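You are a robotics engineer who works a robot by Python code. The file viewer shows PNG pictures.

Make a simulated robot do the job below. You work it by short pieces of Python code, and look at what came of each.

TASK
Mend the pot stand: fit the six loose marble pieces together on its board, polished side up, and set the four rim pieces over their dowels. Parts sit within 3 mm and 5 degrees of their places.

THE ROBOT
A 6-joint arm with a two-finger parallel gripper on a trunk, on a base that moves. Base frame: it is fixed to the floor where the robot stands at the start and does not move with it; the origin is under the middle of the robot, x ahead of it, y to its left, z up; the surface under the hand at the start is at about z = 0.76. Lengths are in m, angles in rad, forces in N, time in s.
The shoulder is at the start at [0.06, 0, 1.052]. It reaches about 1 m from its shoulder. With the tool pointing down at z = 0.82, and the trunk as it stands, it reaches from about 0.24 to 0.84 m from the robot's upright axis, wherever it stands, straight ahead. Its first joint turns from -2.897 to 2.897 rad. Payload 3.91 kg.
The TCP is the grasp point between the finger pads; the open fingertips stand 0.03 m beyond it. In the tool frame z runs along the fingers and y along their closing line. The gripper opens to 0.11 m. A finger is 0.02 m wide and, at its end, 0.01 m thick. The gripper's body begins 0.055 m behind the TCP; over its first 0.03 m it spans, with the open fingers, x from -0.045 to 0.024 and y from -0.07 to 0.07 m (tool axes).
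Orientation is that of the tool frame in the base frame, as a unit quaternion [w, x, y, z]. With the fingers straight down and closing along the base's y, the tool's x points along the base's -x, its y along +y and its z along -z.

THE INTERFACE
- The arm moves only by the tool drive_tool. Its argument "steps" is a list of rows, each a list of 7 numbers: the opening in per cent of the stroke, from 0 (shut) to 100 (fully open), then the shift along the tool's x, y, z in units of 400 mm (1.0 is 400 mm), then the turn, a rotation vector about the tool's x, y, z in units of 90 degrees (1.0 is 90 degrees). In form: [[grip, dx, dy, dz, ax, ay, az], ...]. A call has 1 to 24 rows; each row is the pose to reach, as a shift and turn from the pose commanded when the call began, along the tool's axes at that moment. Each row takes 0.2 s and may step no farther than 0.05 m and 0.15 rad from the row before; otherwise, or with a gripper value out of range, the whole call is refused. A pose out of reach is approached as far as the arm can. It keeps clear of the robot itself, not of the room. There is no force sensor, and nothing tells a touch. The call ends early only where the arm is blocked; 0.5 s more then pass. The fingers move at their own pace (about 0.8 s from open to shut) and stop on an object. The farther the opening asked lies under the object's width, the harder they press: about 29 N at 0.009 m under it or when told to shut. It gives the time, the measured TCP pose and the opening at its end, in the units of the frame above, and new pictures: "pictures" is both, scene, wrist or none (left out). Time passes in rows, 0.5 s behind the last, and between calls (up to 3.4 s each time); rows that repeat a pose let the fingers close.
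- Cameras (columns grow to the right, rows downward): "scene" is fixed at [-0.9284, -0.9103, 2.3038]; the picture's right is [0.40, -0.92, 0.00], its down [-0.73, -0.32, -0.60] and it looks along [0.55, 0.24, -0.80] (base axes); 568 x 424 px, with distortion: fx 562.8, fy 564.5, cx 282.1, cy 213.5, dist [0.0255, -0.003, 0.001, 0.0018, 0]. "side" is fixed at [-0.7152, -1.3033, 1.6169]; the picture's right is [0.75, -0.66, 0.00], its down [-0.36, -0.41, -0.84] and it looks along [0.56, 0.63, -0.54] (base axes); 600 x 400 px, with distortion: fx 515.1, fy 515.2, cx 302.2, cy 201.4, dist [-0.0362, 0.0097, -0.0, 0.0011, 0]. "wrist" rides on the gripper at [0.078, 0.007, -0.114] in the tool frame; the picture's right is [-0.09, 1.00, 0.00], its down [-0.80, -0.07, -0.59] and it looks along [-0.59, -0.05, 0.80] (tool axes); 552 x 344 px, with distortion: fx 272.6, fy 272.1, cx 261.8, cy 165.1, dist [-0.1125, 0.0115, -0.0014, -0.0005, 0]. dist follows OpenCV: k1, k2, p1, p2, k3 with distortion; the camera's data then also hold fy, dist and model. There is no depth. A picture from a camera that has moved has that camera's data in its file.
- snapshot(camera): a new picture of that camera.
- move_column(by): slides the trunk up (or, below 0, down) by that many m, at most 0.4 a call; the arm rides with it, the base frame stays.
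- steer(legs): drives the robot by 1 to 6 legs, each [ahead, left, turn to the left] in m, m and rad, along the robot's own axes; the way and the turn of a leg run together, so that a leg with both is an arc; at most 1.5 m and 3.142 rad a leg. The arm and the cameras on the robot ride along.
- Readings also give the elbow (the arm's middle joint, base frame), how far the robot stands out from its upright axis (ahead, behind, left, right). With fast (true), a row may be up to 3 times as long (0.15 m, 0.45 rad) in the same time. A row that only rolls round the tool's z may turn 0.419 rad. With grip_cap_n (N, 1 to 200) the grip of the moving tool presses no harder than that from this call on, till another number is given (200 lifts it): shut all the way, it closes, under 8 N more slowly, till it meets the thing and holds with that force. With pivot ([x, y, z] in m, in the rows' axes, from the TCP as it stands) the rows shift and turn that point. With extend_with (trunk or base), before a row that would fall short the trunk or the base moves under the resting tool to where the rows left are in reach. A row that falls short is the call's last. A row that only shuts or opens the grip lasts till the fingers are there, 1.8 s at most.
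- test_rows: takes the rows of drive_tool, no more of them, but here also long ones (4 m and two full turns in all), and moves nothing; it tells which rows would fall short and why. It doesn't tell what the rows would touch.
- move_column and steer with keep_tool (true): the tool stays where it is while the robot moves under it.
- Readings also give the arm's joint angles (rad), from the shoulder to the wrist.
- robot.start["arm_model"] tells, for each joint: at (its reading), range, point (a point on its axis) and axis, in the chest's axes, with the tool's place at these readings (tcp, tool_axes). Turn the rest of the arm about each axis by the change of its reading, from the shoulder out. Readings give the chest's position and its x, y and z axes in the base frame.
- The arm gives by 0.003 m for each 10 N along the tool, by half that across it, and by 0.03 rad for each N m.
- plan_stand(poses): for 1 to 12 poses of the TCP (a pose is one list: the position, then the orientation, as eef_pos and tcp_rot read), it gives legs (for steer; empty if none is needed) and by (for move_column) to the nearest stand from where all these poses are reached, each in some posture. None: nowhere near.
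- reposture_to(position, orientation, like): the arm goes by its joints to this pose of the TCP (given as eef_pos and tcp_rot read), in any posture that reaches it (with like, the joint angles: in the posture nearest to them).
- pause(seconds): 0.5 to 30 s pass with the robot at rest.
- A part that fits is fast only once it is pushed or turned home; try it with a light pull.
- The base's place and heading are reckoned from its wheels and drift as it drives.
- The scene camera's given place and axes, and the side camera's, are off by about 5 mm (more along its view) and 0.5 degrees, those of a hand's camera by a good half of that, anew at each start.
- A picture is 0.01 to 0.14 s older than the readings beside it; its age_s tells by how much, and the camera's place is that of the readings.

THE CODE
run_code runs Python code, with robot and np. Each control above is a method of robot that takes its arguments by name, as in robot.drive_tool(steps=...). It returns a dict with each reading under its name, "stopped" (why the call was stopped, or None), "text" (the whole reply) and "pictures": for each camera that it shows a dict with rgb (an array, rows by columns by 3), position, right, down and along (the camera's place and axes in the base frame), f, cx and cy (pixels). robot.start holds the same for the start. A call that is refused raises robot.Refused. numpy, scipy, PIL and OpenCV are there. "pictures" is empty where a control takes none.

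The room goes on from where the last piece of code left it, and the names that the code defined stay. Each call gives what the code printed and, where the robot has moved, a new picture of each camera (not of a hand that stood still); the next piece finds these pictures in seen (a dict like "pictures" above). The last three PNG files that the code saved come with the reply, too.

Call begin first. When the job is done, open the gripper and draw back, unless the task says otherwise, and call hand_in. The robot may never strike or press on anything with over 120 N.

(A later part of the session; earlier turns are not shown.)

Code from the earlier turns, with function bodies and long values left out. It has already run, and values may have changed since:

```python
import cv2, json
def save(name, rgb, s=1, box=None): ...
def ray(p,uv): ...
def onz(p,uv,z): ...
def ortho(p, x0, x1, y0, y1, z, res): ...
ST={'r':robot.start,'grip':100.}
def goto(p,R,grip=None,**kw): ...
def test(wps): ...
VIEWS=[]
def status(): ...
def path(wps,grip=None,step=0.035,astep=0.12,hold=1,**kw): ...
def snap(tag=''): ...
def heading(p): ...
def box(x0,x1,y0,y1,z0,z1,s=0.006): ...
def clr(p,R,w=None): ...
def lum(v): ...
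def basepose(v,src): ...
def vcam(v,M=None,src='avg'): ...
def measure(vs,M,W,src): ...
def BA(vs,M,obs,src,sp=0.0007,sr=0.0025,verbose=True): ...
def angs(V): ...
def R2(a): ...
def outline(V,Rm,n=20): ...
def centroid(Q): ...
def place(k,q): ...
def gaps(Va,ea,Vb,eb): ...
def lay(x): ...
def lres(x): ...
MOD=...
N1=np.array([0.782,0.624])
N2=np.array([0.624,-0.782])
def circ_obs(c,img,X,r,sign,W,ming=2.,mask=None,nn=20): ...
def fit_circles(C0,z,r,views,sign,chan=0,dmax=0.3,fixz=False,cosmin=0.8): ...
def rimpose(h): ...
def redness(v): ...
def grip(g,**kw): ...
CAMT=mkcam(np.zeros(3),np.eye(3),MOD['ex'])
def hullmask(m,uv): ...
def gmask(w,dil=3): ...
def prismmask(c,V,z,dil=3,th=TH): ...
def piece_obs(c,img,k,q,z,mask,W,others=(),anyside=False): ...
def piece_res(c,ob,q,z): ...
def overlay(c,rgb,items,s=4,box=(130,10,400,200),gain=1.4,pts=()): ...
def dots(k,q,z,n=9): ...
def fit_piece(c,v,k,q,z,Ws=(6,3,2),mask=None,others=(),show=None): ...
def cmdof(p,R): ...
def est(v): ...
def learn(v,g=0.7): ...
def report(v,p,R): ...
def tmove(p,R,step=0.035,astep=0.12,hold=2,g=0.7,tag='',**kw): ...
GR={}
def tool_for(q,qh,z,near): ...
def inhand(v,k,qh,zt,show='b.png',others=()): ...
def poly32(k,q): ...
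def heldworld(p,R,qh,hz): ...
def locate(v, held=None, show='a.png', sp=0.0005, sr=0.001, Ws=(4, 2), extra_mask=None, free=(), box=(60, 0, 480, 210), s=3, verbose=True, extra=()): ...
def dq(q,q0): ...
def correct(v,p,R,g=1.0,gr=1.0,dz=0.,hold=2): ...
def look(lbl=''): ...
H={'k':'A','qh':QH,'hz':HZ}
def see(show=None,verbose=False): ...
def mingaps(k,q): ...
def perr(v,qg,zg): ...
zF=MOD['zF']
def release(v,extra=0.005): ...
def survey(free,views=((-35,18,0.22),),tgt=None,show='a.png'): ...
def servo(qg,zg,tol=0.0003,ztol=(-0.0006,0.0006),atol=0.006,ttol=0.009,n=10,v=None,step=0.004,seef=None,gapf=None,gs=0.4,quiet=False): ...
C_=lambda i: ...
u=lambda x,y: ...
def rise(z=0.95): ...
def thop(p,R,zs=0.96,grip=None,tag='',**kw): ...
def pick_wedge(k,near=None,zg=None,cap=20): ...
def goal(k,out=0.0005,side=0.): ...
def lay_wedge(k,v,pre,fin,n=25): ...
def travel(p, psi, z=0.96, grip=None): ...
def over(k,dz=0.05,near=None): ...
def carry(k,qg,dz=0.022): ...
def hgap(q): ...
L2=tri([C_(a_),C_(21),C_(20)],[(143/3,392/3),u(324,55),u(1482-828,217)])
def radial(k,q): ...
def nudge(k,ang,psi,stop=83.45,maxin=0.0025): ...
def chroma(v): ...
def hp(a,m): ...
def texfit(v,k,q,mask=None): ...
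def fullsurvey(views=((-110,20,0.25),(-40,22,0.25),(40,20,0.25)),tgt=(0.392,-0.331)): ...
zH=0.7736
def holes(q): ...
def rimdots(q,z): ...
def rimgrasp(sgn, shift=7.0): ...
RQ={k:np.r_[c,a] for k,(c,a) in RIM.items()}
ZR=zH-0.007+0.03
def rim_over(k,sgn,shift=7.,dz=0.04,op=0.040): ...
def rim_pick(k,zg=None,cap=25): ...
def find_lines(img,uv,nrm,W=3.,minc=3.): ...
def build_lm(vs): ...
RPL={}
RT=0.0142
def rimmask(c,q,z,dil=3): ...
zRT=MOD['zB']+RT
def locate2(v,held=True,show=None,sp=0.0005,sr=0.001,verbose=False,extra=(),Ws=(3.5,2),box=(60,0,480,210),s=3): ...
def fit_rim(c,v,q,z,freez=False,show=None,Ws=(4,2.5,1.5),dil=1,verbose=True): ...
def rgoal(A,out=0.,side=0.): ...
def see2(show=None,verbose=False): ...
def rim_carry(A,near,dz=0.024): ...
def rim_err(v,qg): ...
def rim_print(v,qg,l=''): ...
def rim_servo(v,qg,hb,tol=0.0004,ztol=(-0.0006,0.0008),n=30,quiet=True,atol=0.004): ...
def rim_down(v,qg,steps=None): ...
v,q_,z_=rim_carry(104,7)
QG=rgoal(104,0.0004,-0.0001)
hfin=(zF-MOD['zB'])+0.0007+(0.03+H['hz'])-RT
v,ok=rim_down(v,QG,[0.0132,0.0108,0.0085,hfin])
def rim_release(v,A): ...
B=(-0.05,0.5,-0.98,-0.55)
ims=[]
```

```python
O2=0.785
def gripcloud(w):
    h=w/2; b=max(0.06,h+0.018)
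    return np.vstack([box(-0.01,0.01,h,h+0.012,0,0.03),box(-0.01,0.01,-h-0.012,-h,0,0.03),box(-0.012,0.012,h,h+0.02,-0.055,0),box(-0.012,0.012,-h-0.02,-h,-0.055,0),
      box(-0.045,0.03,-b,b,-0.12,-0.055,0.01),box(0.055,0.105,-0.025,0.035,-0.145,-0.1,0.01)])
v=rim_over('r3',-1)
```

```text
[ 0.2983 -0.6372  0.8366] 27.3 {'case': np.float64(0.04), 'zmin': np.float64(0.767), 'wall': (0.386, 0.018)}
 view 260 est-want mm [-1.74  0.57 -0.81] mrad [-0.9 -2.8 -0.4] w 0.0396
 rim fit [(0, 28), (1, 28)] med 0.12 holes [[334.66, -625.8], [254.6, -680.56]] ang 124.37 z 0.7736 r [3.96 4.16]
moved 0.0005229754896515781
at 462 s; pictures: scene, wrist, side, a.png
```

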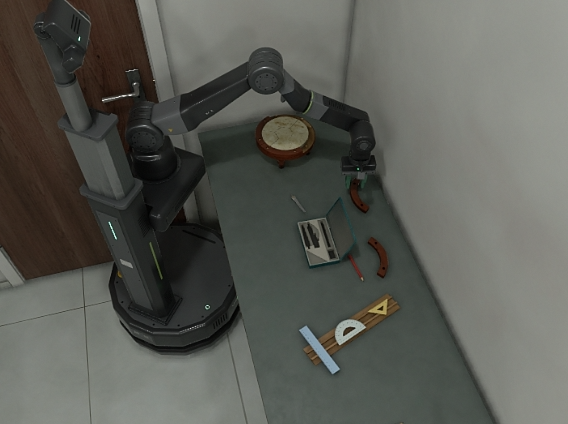

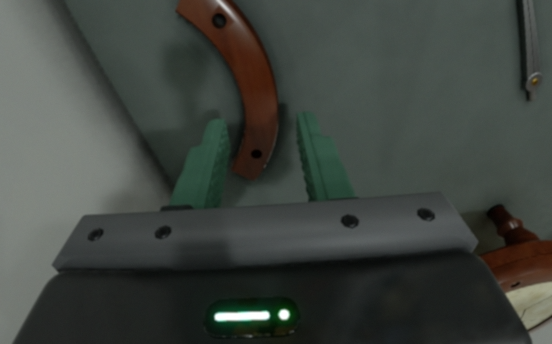

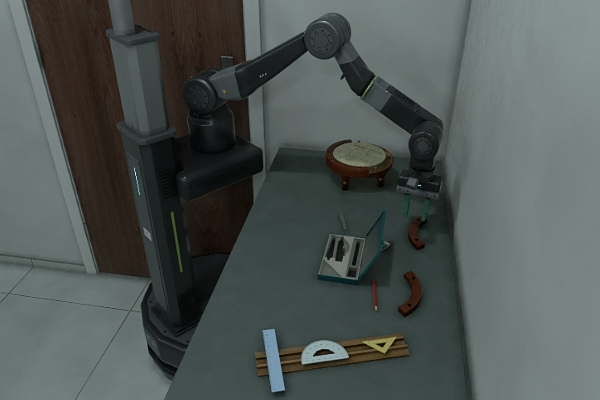

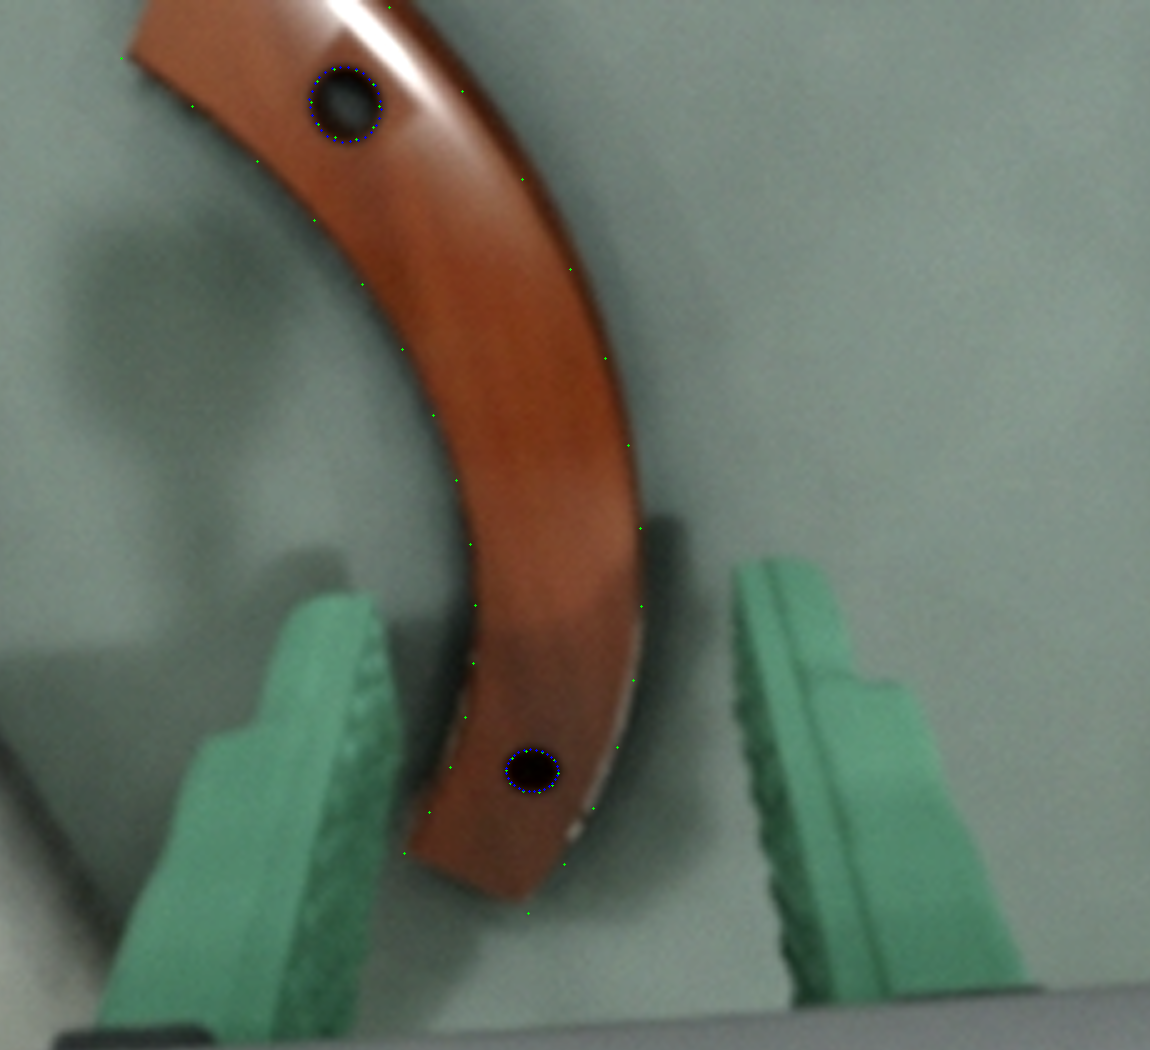

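```python
rim_pick('r3')
v,q_,z_=rim_carry(14,-83)
```

```text
view 261 est-want mm [ 0.    1.17 -0.36] mrad [-1.3 -3.5 -1.4] w 0.0396
 rim fit [(0, 28), (1, 28)] med 0.05 holes [[336.26, -626.06], [256.19, -680.82]] ang 124.37 z 0.7736 r [4.12 4.23]
 view 262 est-want mm [-1.51 -1.54  0.04] mrad [-0.6 -3.4 -1.3] w 0.0396
 rim fit [(0, 28), (1, 28)] med 0.08 holes [[335.29, -627.12], [255.27, -681.95]] ang 124.42 z 0.7736 r [4.08 4.27]
width 0.0237
hz -0.022946299288457817 tilt [-3.6  1.5  0. ] planned holes [[37.9, -6.91], [-58.38, -18.73]]
 rim fit [(0, 28), (1, 28)] med 0.06 holes [[38.52, -6.93], [-57.74, -18.88]] ang 97.08 z -0.0232 r [4.13 4.26]
 rim fit [(0, 28), (1, 28)] med 0.04 holes [[38.46, -6.93], [-57.8, -18.88]] ang 97.07 z -0.0231 r [4.1  4.27]
[ 0.4913 -0.3207  0.8991] -83.1 {'case': np.float64(0.365), 'zmin': np.float64(0.869), 'wall': (0.011, 0.15)}
 view 265 est-want mm [ 0.15 -0.3   0.62] mrad [ 3.2  3.7 -0.7] w 0.0237
 rim fit [(0, 28), (1, 27)] med 0.07 holes [[38.5, -6.99], [-57.77, -18.86]] ang 97.03 z -0.0231 r [3.93 4.24]
in-hand change [[0.04, -0.06], [0.03, 0.01]]
 locate 266 lines 92 arcs 0 board 0 med 0.07 dp [-0.68 -0.02 -0.16  0.57 -0.1   0.64]
at 474 s; pictures: scene, wrist, side, b.png, a.png
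```

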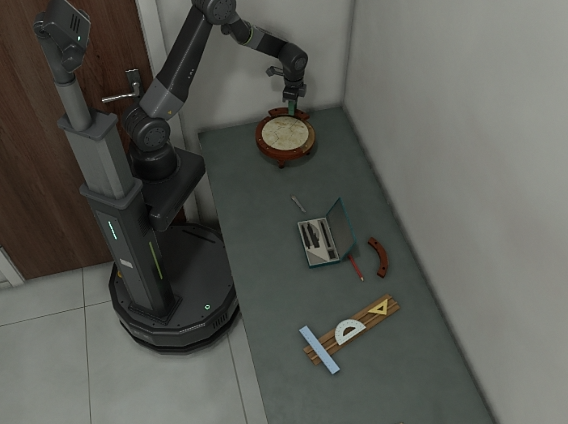

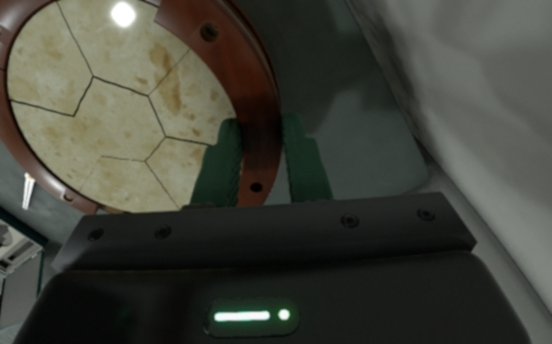

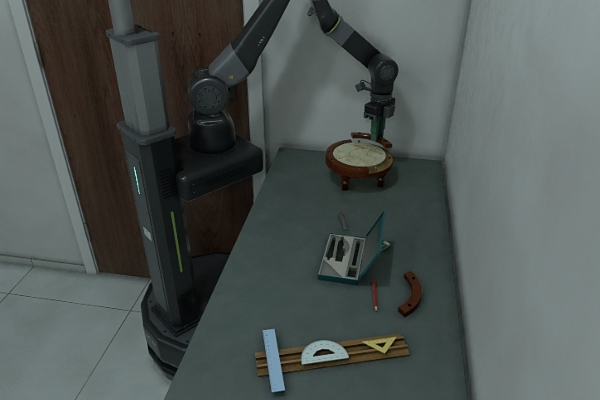

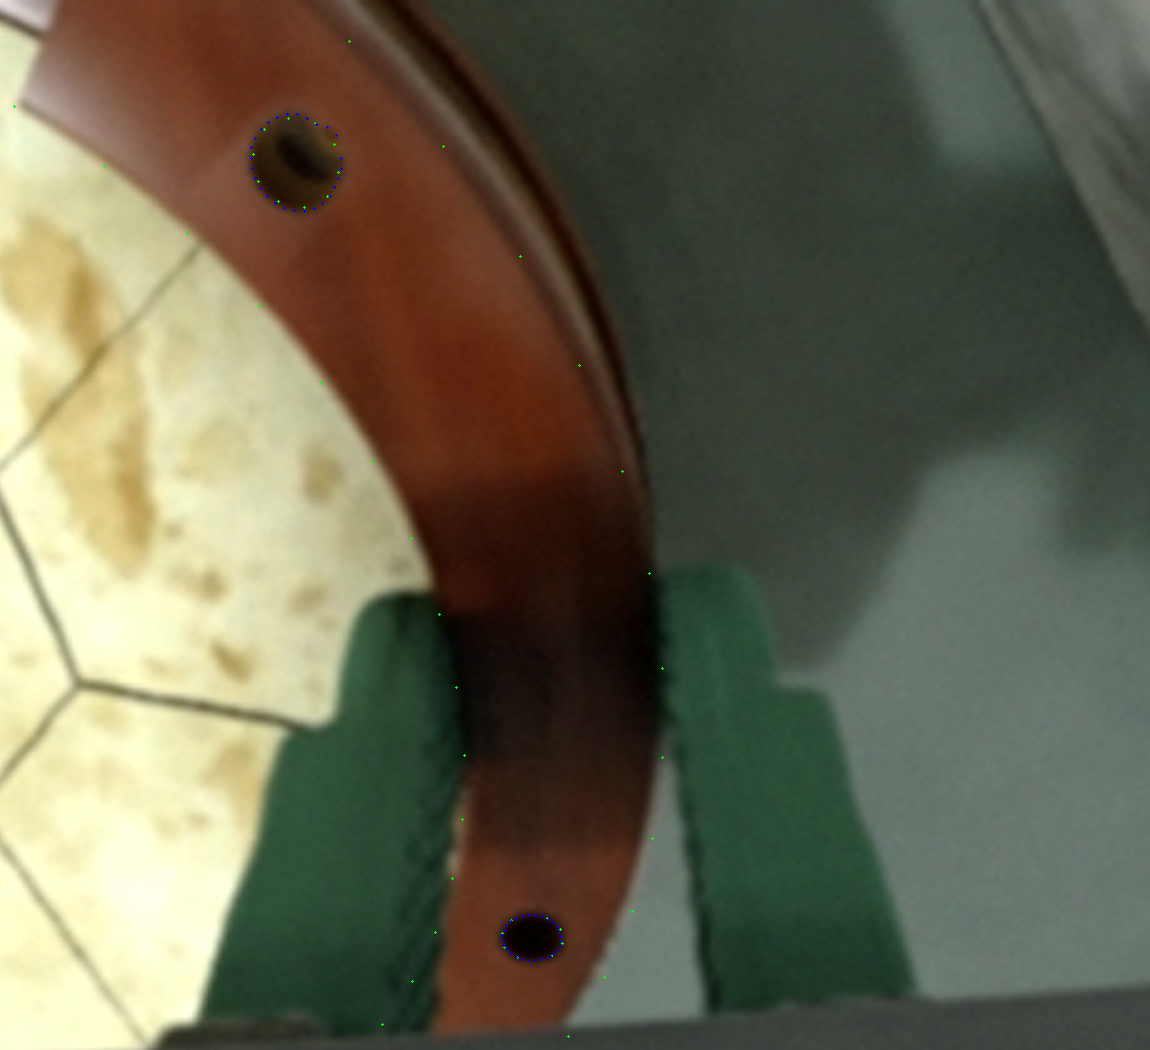

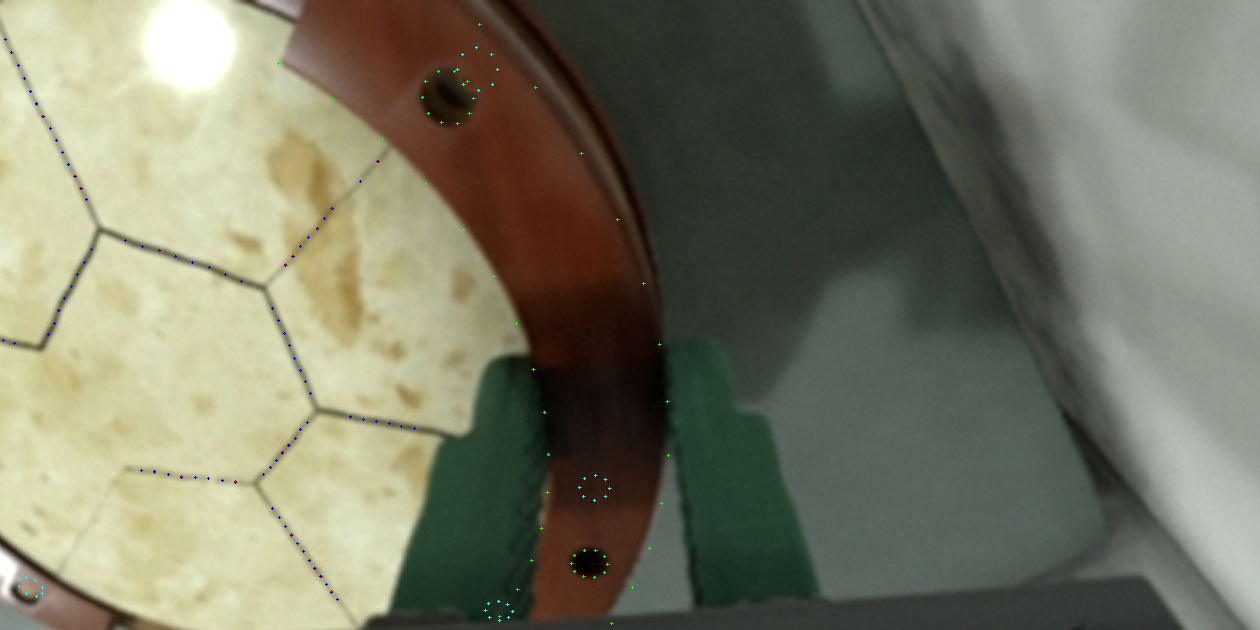

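```python
H['qh'],H['hz']=(q_+H['qh'])/2,(z_+H['hz'])/2
QG=rgoal(14,0.0004,-0.0001)
v,ok=rim_servo(v,QG,0.0158); assert ok
hfin=(zF-MOD['zB'])+0.0007+(0.03+H['hz'])-RT
v,ok=rim_down(v,QG,[0.0132,0.0108,0.0085,hfin])
if ok: rim_release(v,14)
```

```text
it 12 holes(out,ccw) [[-0.34, 0.13], [-0.26, 0.13]] bottom [15.6 16. ] yaw -0.8 tilt [3.4 4.1] med 0.07 0.0237
   to 13.2 holes(out,ccw) [[-0.17, -0.3], [-0.16, -0.3]] bottom [13.4 13.8] yaw -0.1 tilt [3.1 4. ] med 0.08 0.0237
      in-hand [[0.01, -0.01], [0.01, -0.01]] dp [-0.16 -0.6   0.51  0.52  0.01  0.62]
   to 10.8 holes(out,ccw) [[-0.14, -0.69], [-0.13, -0.69]] bottom [11.1 11.5] yaw -0.1 tilt [3.5 3.1] med 0.06 0.0237
      in-hand [[-0.0, -0.04], [-0.0, -0.04]] dp [ 0.   -0.18 -0.07  0.62 -0.08  0.71]
   to 8.5 holes(out,ccw) [[0.06, -0.41], [0.11, -0.41]] bottom [7.3 7.9] yaw -0.6 tilt [4.2 6.5] med 0.09 0.0237
      in-hand [[0.03, -0.06], [0.01, 0.04]] dp [-0.64  0.09  0.08  0.72 -0.26  0.07]
   to 5.9 holes(out,ccw) [[0.2, -0.15], [0.12, -0.15]] bottom [6.4 6.8] yaw 0.9 tilt [2.5 5.8] med 0.06 0.0237
      in-hand [[0.05, -0.1], [0.02, 0.1]] dp [-0.56  0.12  0.26  0.83  0.23  0.83]
opened 0.0289
 rim fit [(0, 21), (1, 28)] med 0.15 holes [[488.78, -359.97], [465.55, -265.8]] ang 13.86 z 0.8513 r [4.57 4.31]
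top above board 13.5 [[-0.25, -0.27], [-0.02, -0.22]]
 locate 284 lines 96 arcs 14 board 4 med 0.07 dp [-0.67 -0.33  0.07  0.62 -0.02  0.67]
at 487 s; pictures: scene, wrist, side, b.png, a.png
```

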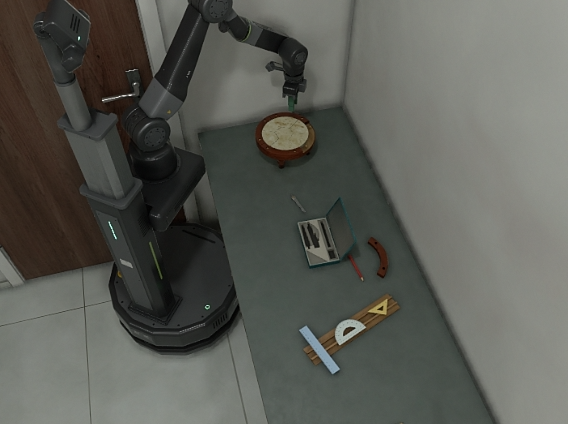

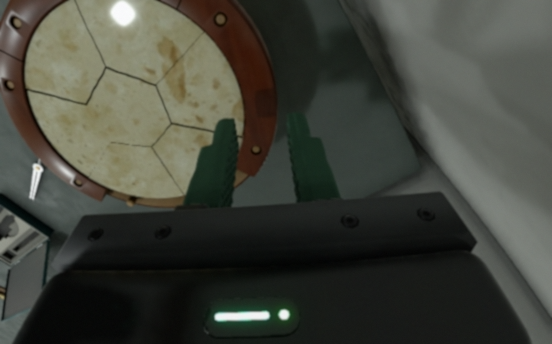

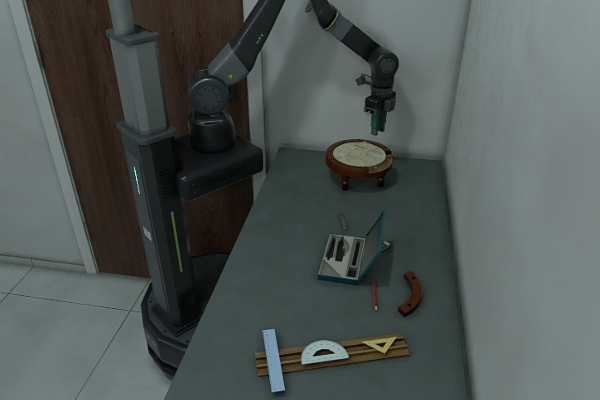

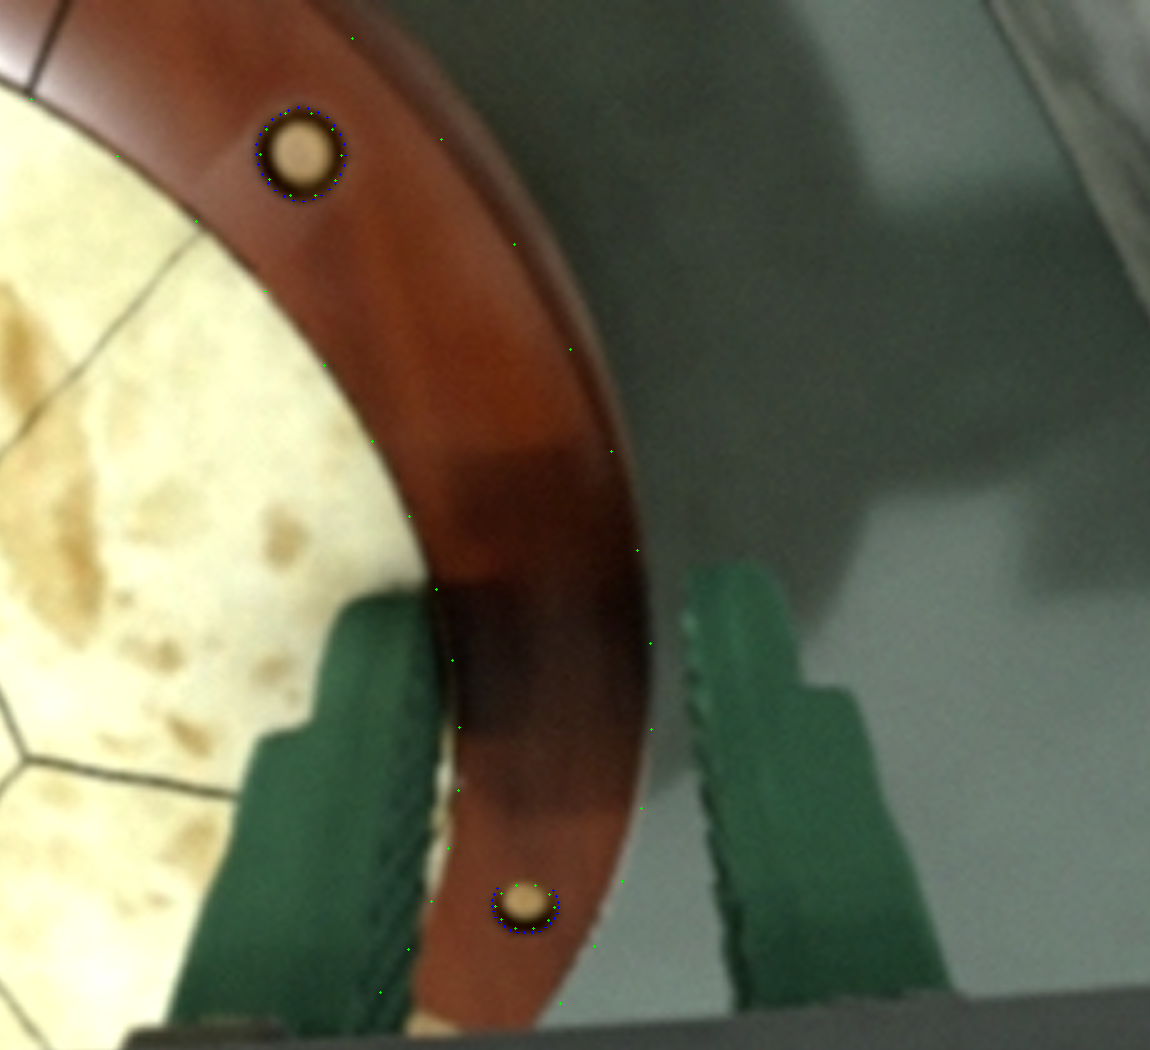

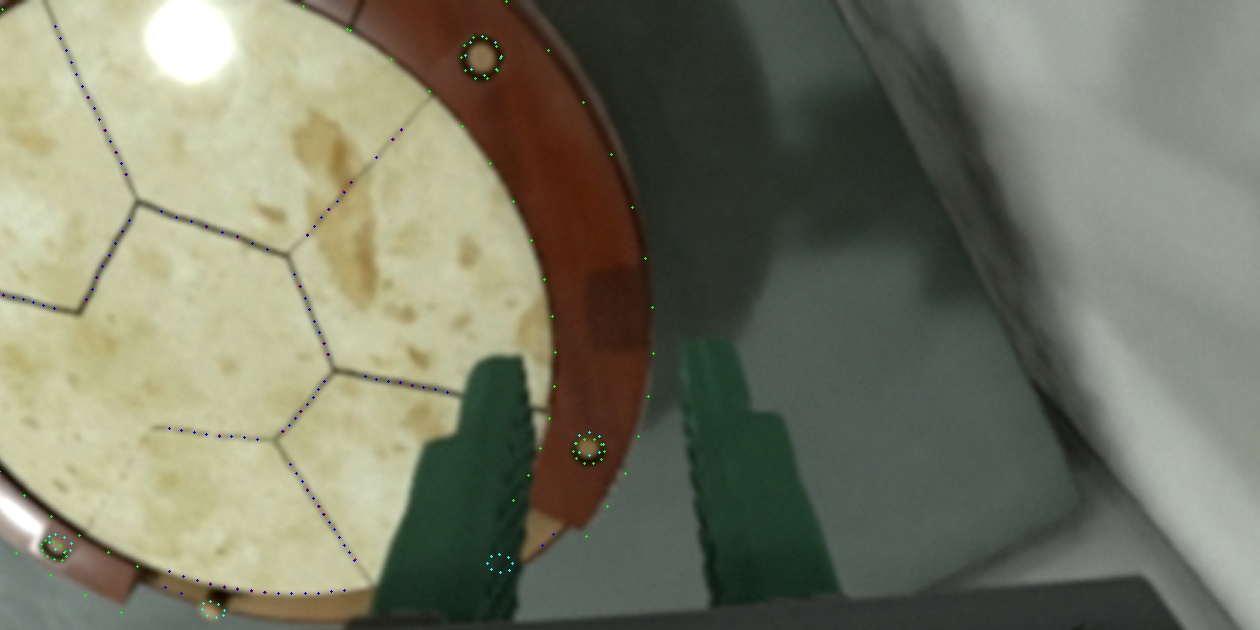

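```python
for sh in(-22,-25,-27):
    p,R,psi=tool_for(RQ['r4'],rimgrasp(-1,sh),ZR,-85); print(sh,np.round(p,3),psi,clr(p,R,0.04))
    for z in(0.96,0.94,0.88,0.84,0.795): print('   ',z,test([cmdof(np.r_[p[:2],z],R)])[:100])
print(test([cmdof(np.r_[0.13,-0.72,0.96],R),cmdof(np.r_[p[:2],0.93],R),cmdof(np.r_[p[:2],0.85],R),cmdof(p,R)]))
```

```text
-22 [ 0.118 -0.785  0.797] -125.14451299778563 {'case': np.float64(0.028), 'zmin': np.float64(0.767), 'wall': (0.567, 0.013)}
    0.96 every row is in reach
    0.94 every row is in reach
    0.88 every row is in reach
    0.84 every row is in reach
    0.795 every row is in reach
-25 [ 0.121 -0.781  0.797] -122.14451299778563 {'case': np.float64(0.025), 'zmin': np.float64(0.767), 'wall': (0.562, 0.014)}
    0.96 every row is in reach
    0.94 every row is in reach
    0.88 every row is in reach
    0.84 every row is in reach
    0.795 every row is in reach
-27 [ 0.122 -0.778  0.797] -120.14451299778563 {'case': np.float64(0.024), 'zmin': np.float64(0.767), 'wall': (0.559, 0.014)}
    0.96 every row is in reach
    0.94 every row is in reach
    0.88 every row is in reach
    0.84 every row is in reach
    0.795 every row is in reach
every row is in reach
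at 487 s; pictures: scene, wrist, side
```

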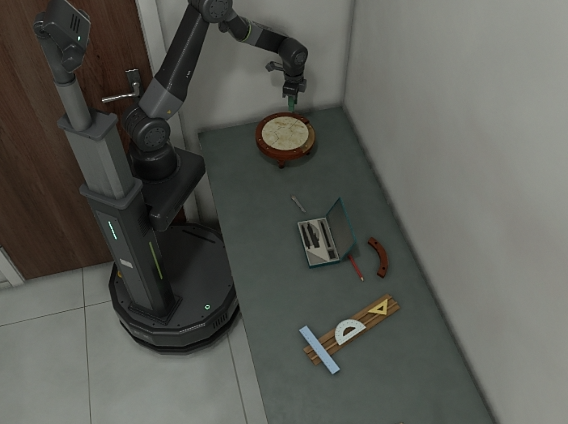

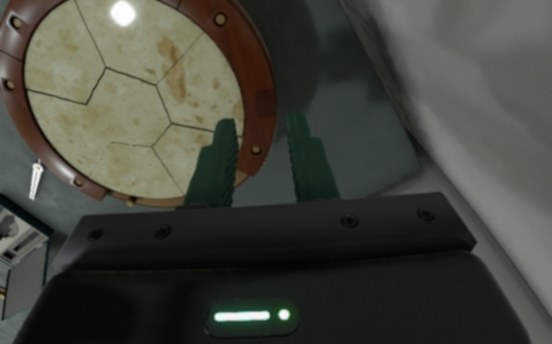

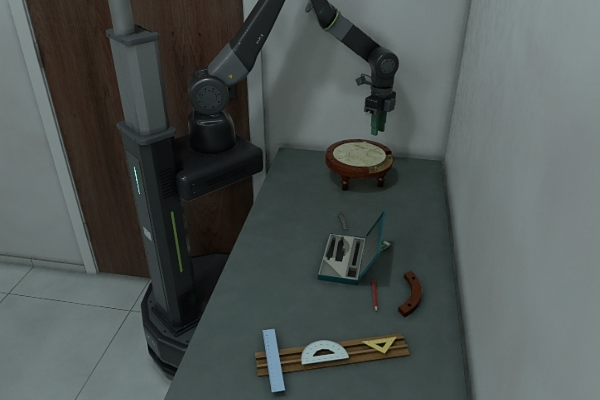

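```python
k='r4'; GR[k]=dict(qh=rimgrasp(-1,-25),w=0.0243); p,R,psi=tool_for(RQ[k],GR[k]['qh'],0.93,-85)
travel((0.22,-0.55),-100,grip=0.04/0.0011); travel((0.13,-0.72),psi)
v=tmove(np.r_[p[:2],0.95],R,step=0.015,g=0.3); status()
v=tmove(np.r_[p[:2],0.91],R,step=0.015,g=0.3); status()
q,z,n=fit_rim(vcam(v),v,RQ[k],zH,show='a.png'); print(holes(q)-holes(RQ[k]))
```

```text
view 285 est-want mm [ 0.76  0.56 -0.78] mrad [-0.8  2.8  0.5] w 0.0398
tcp [ 0.121  -0.7801  0.9497] psi -122.10 z-axis [-0.0035 -0.0019 -1.    ] w 0.0398 q [1.408, 1.384, 0.0, 0.115, -0.003, 1.641, 0.723] chest [-0.0003, -0.0026, 1.0515]
 view 286 est-want mm [-1.45  0.08 -1.18] mrad [-0.9  2.5  0.7] w 0.0398
tcp [ 0.1191 -0.7808  0.9085] psi -122.10 z-axis [-0.0035 -0.0019 -1.    ] w 0.0398 q [1.41, 1.414, 0.0, 0.161, -0.003, 1.564, 0.721] chest [-0.0003, -0.0027, 1.0515]
 rim fit [(0, 13), (1, 28)] med 0.05 holes [[43.62, -825.96], [125.59, -774.09]] ang -57.68 z 0.7736 r [3.7  3.79]
[[-0.00029857  0.00033012]
 [ 0.00018902 -0.00043266]]
at 498 s; pictures: scene, wrist, side, a.png
```

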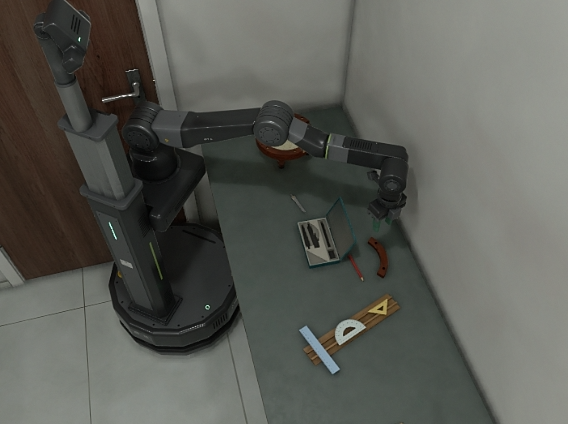

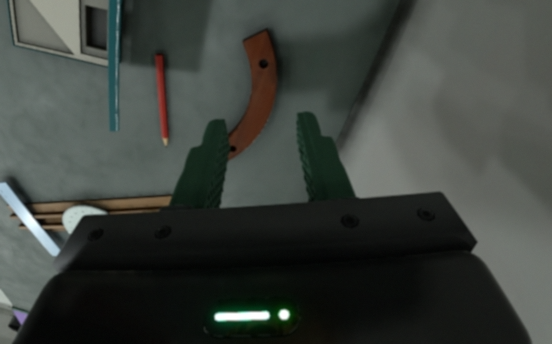

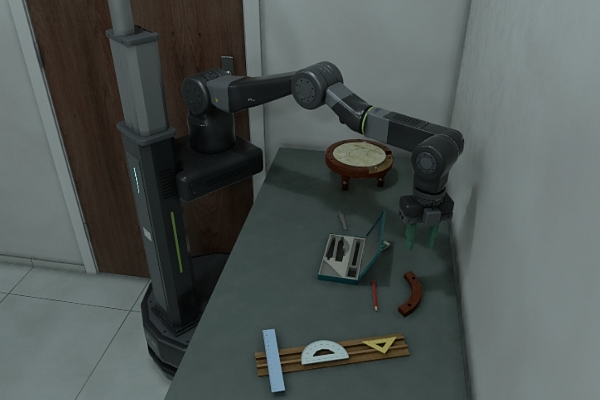

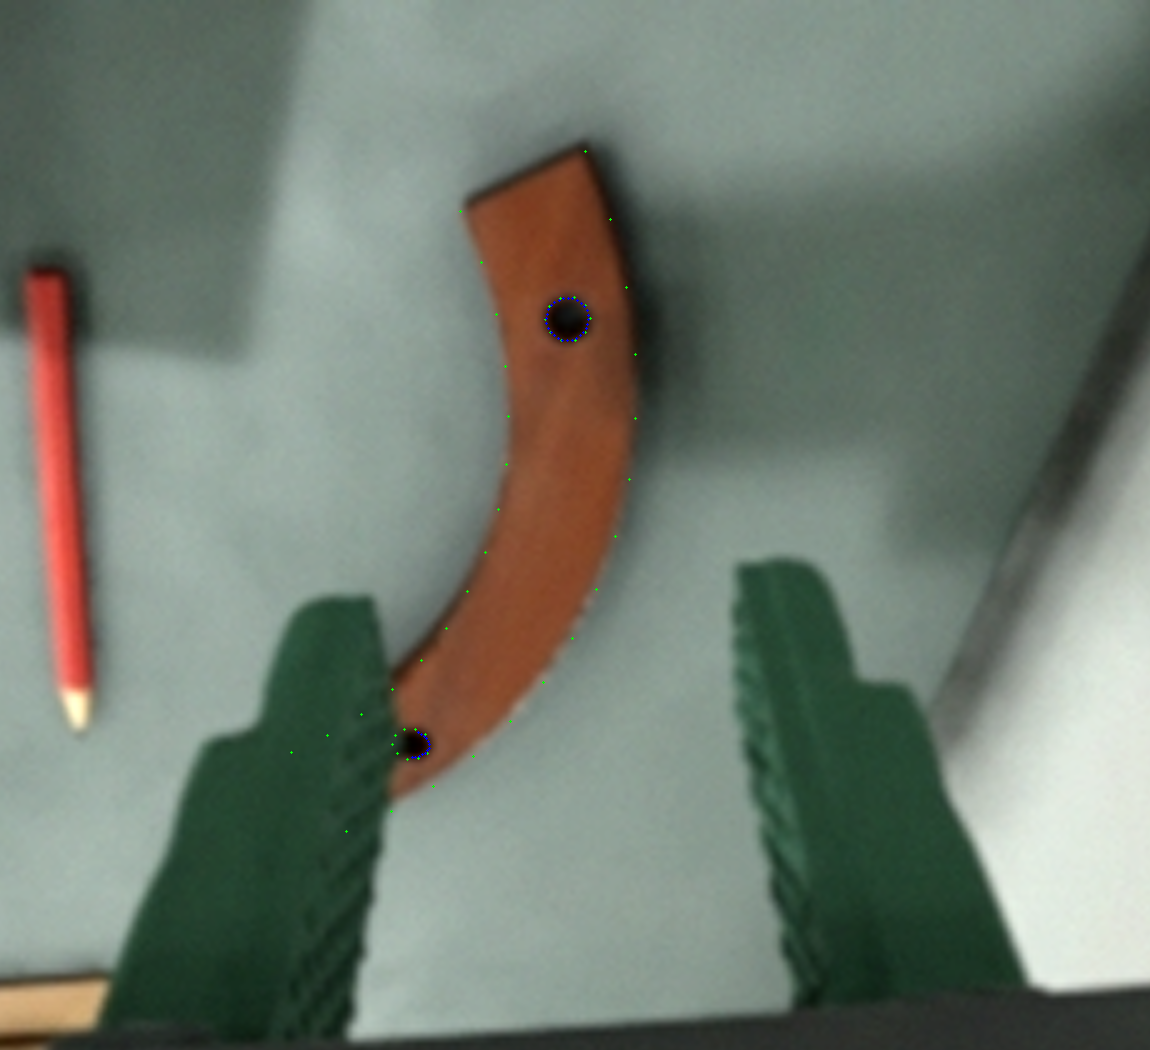

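```python
print('lid corner now',onz(vcam(v),[(119,131)],0.871),L2)
zg=0.7595+0.0035+0.03
v=tmove(np.r_[p[:2],0.85],R,step=0.012,g=0.3)
v=tmove(np.r_[p[:2],0.812],R,step=0.01,g=0.3); q,z,n=fit_rim(vcam(v),v,RQ[k],zH,show='a.png'); assert n>=1 and np.abs(holes(q)[1]-holes(RQ[k])[1]).max()<0.002
v=tmove(np.r_[p[:2],zg],R,step=0.006,g=0.3)
w=grip(0,grip_cap_n=35); print(w); assert 0.02<w<0.027
v=snap('held'); zgr=est(v)[0][2]; tiltg=est(v)[1]
c,Rc=ST['cmd']; goto(c+[0,0,0.02],Rc,step=0.006,hold=1); v2=snap('held'); status()
save('b.png',np.hstack([np.clip(x['rgb'][40:215,170:350]*2.0,0,255) for x in(v,v2)]),4)
```

```text
lid corner now [[ 0.04323401 -0.72843011  0.871     ]] [ 0.04030093 -0.72447417  0.87166962]
 view 287 est-want mm [ 0.84  1.46 -1.07] mrad [-0.9  2.9  1.1] w 0.0398
 view 288 est-want mm [0.14 1.21 0.11] mrad [-1.   3.4  1.1] w 0.0398
 rim fit [(1, 28)] med 0.06 holes [[44.82, -826.24], [126.15, -773.37]] ang -56.97 z 0.7736 r [4.   4.18]
 view 289 est-want mm [-1.55  0.49  0.37] mrad [ 3.6 -6.9  0.2] w 0.0398
0.0236
tcp [ 0.1209 -0.7807  0.8134] psi -122.10 z-axis [ 0.006   0.0056 -1.    ] w 0.0236 q [1.412, 1.531, 0.0, 0.173, 0.007, 1.44, 0.717] chest [-0.0002, -0.0027, 1.0515]
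at 504 s; pictures: scene, wrist, side, a.png, b.png
```

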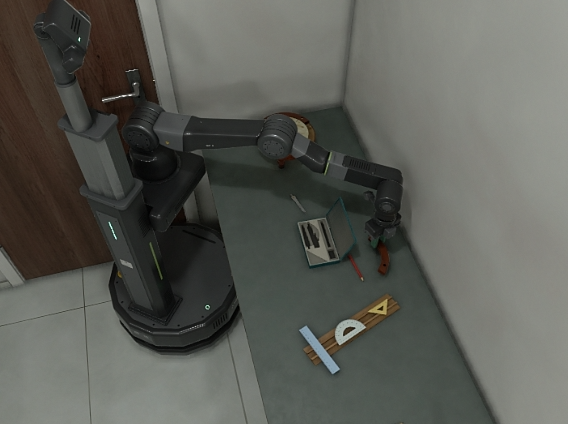

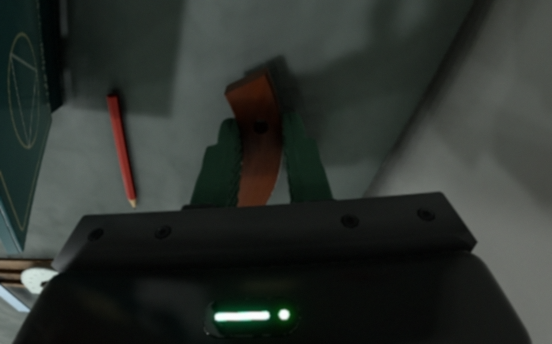

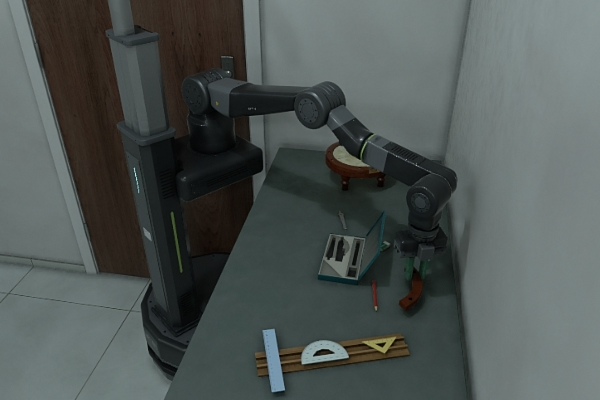

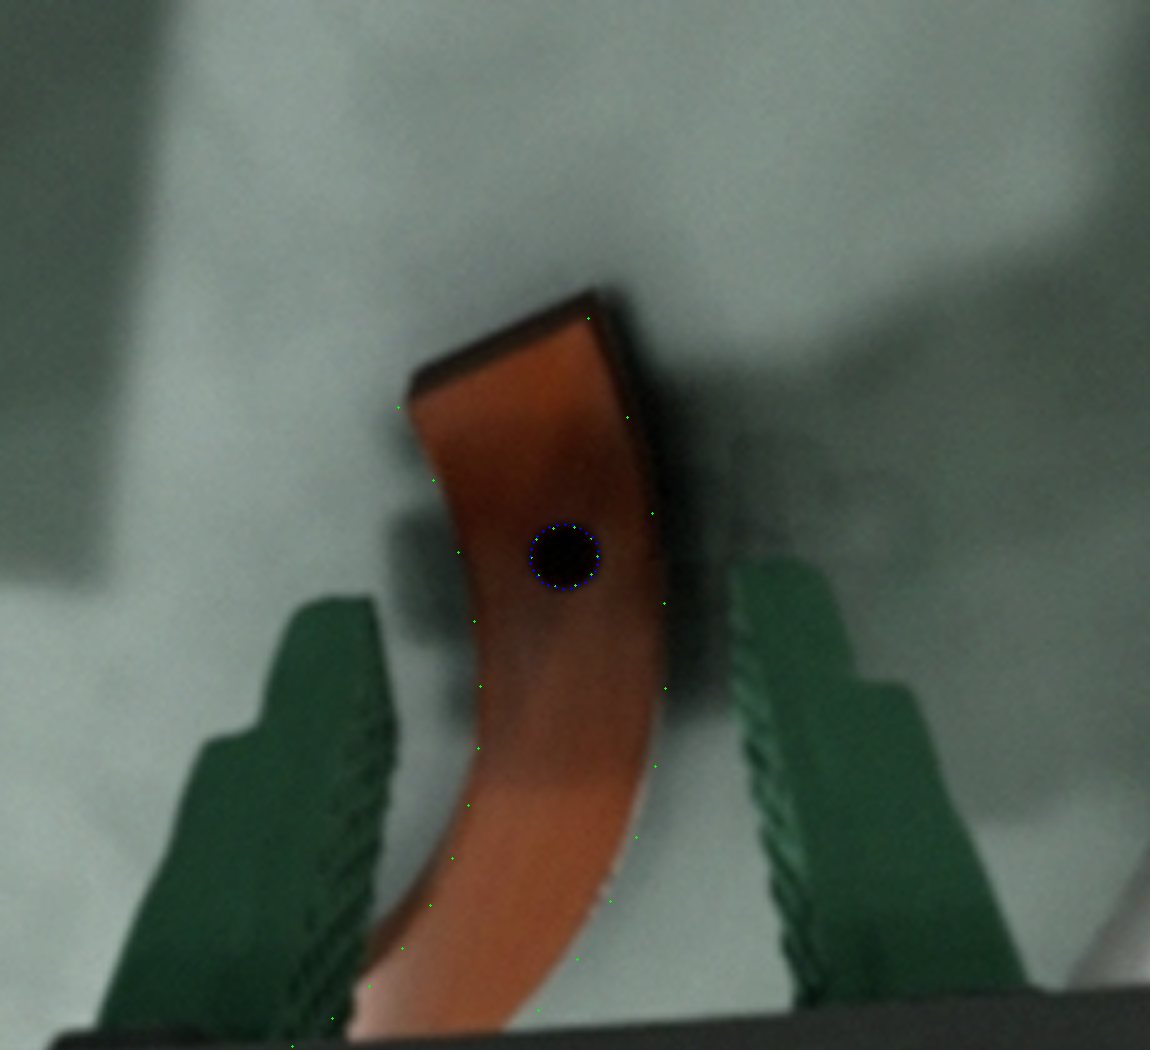

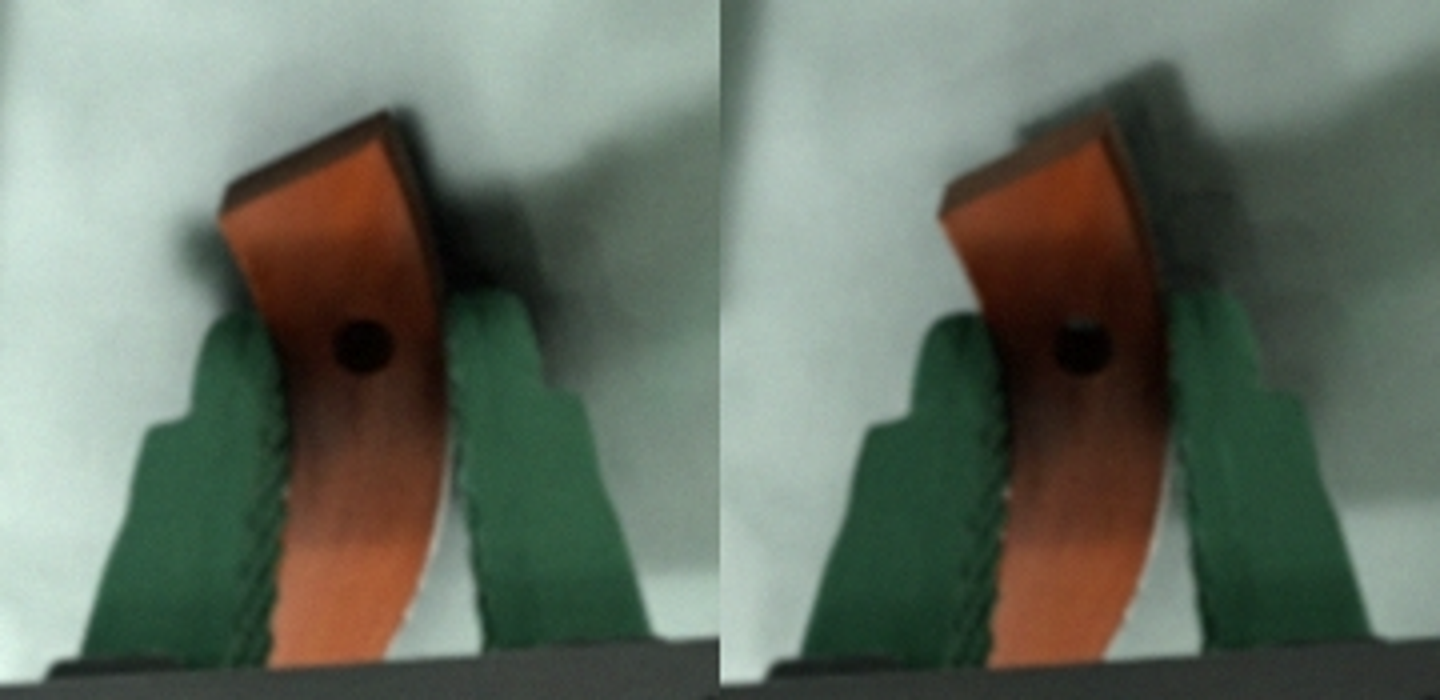

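```python
c,Rc=ST['cmd']; path([(np.r_[c[:2],0.95],Rc),(np.r_[0.125,-0.72,0.96],Rc)],step=0.02,hold=0)
travel((0.14,-0.34),psi)
ps=np.r_[0.14,-0.34,zgr+0.012]; v=tmove(ps,tiltg,step=0.025,g=0.3)
pe,Re=est(v); c,Rc=ST['cmd']; goto(c+[0,0,zgr+0.0004-pe[2]],Rc,step=0.004,hold=2); v=snap(); print(est(v)[0][2]-zgr)
RQ['r4'],_=heldworld(*est(v),GR['r4']['qh'],-0.02)
print(grip(0.04/0.0011)); c,Rc=ST['cmd']; goto(c+[0,0,0.02],Rc,step=0.007,hold=0)
v=rim_over('r4',+1)
```

```text
view 292 est-want mm [ 0.45 -1.02  2.58] mrad [-0.3 -2.7  0.3] w 0.0236
-6.081257590717648e-06
0.0405
[ 0.1222 -0.3639  0.8366] 39.9 {'case': np.float64(0.115), 'zmin': np.float64(0.767), 'wall': (0.365, 0.348)}
 view 294 est-want mm [ 1.23 -0.48 -0.17] mrad [-0.8 -3.7 -1.6] w 0.0405
 rim fit [(0, 19), (1, 28)] med 0.07 holes [[65.08, -387.12], [146.21, -333.96]] ang -56.76 z 0.7736 r [4.2  3.93]
moved 0.0006162367137984848
at 524 s; pictures: scene, wrist, side, a.png
```

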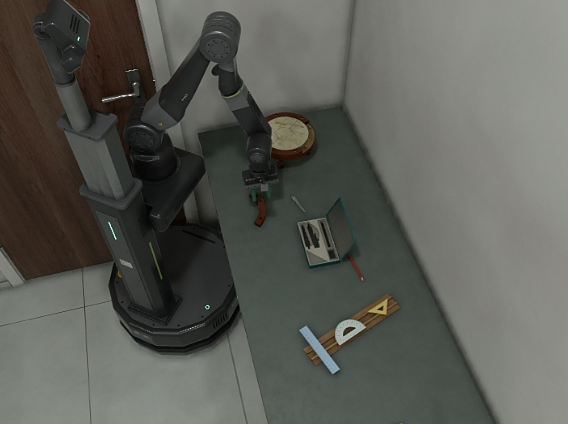

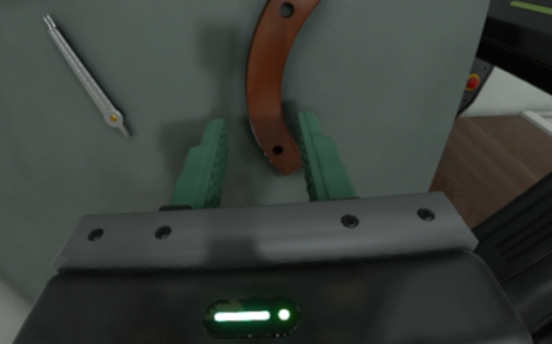

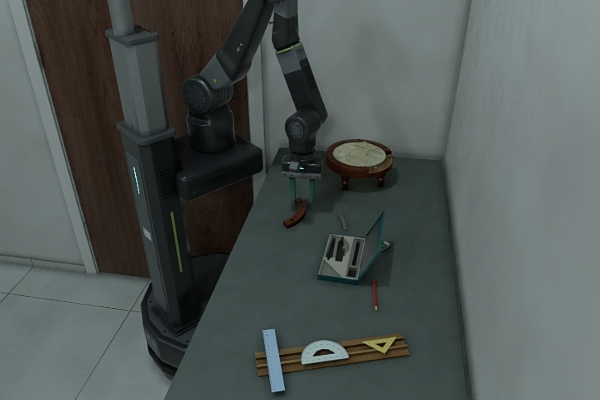

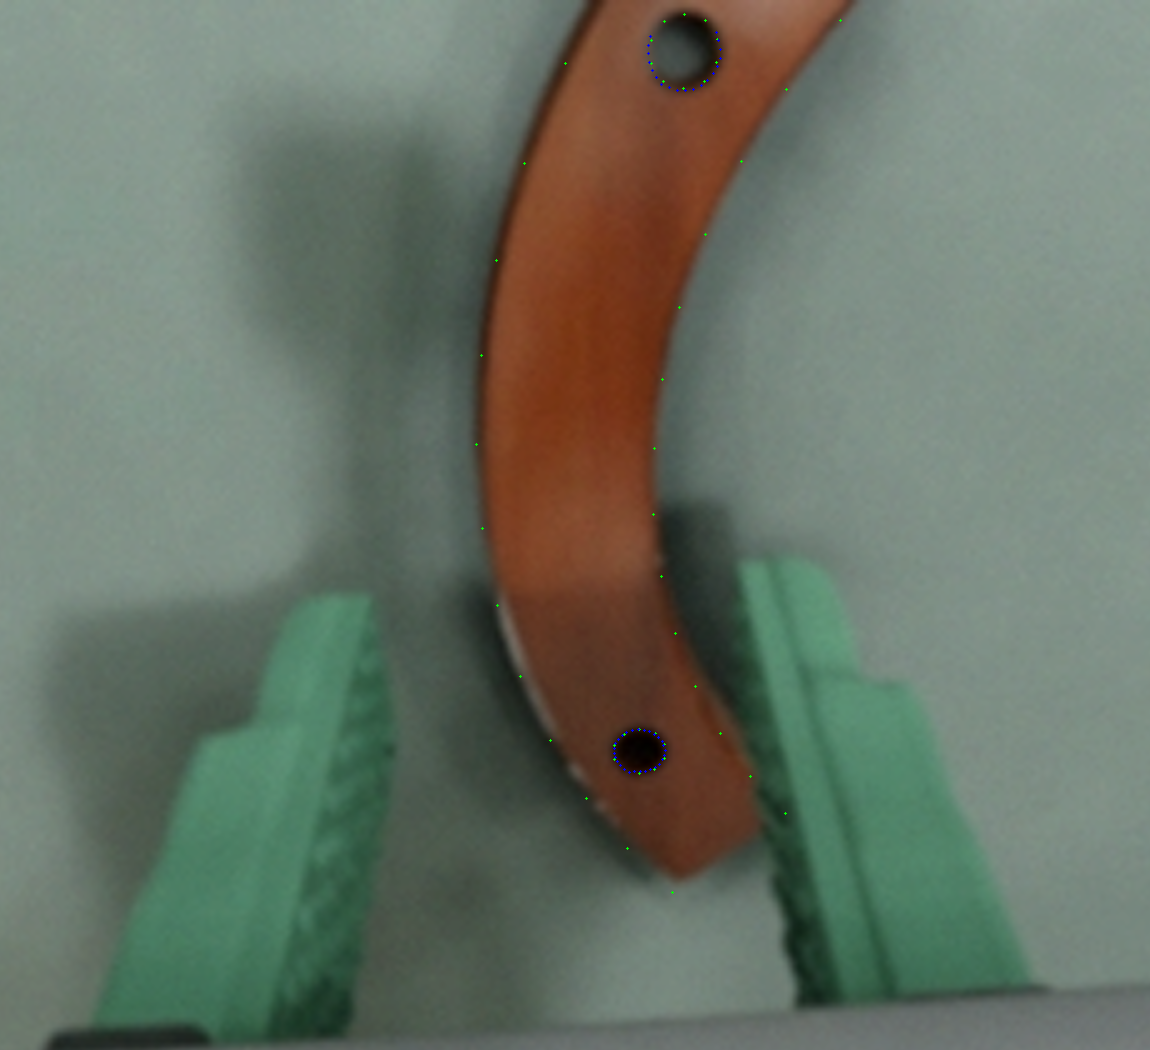

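```python
rim_pick('r4')
v,q_,z_=rim_carry(284,21)
```

```text
view 295 est-want mm [0.22 0.3  0.16] mrad [-0.9 -2.7 -6.8] w 0.0405
 rim fit [(0, 28), (1, 28)] med 0.16 holes [[64.8, -387.08], [145.91, -333.89]] ang -56.74 z 0.7736 r [4.22 3.97]
 view 296 est-want mm [-0.45 -0.32  1.11] mrad [-1.5 -0.3 -1.6] w 0.0405
 rim fit [(0, 28), (1, 28)] med 0.14 holes [[64.64, -386.84], [145.8, -333.72]] ang -56.79 z 0.7736 r [4.29 4.01]
 view 297 est-want mm [-0.35  0.76  0.12] mrad [-1.5  0.7 -0.1] w 0.0405
 view 298 est-want mm [0.78 0.09 0.29] mrad [-1.1  0.1 -0.6] w 0.0405
width 0.0238
hz -0.02285472569332858 tilt [-2.8 -1.8 -0. ] planned holes [[-58.38, 18.73], [37.9, 6.91]]
 rim fit [(0, 28), (1, 28)] med 0.07 holes [[-58.53, 19.52], [37.72, 7.51]] ang -97.12 z -0.0227 r [4.27 4.06]
 rim fit [(0, 28), (1, 28)] med 0.11 holes [[-58.45, 19.57], [37.8, 7.51]] ang -97.14 z -0.0227 r [4.32 4.02]
[ 0.4306 -0.4234  0.8987] 21.1 {'case': np.float64(0.246), 'zmin': np.float64(0.869), 'wall': (0.142, 0.1)}
 view 301 est-want mm [-0.32  0.92  0.32] mrad [ 3.5  2.5 -1.6] w 0.0238
 rim fit [(0, 27), (1, 28)] med 0.11 holes [[-58.52, 19.67], [37.72, 7.55]] ang -97.18 z -0.0228 r [4.29 3.95]
in-hand change [[-0.07, 0.1], [-0.08, 0.05]]
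 locate 302 lines 96 arcs 0 board 0 med 0.04 dp [ 0.03 -0.24 -0.16 -0.15  0.02  0.25]
at 536 s; pictures: scene, wrist, side, b.png, a.png
```

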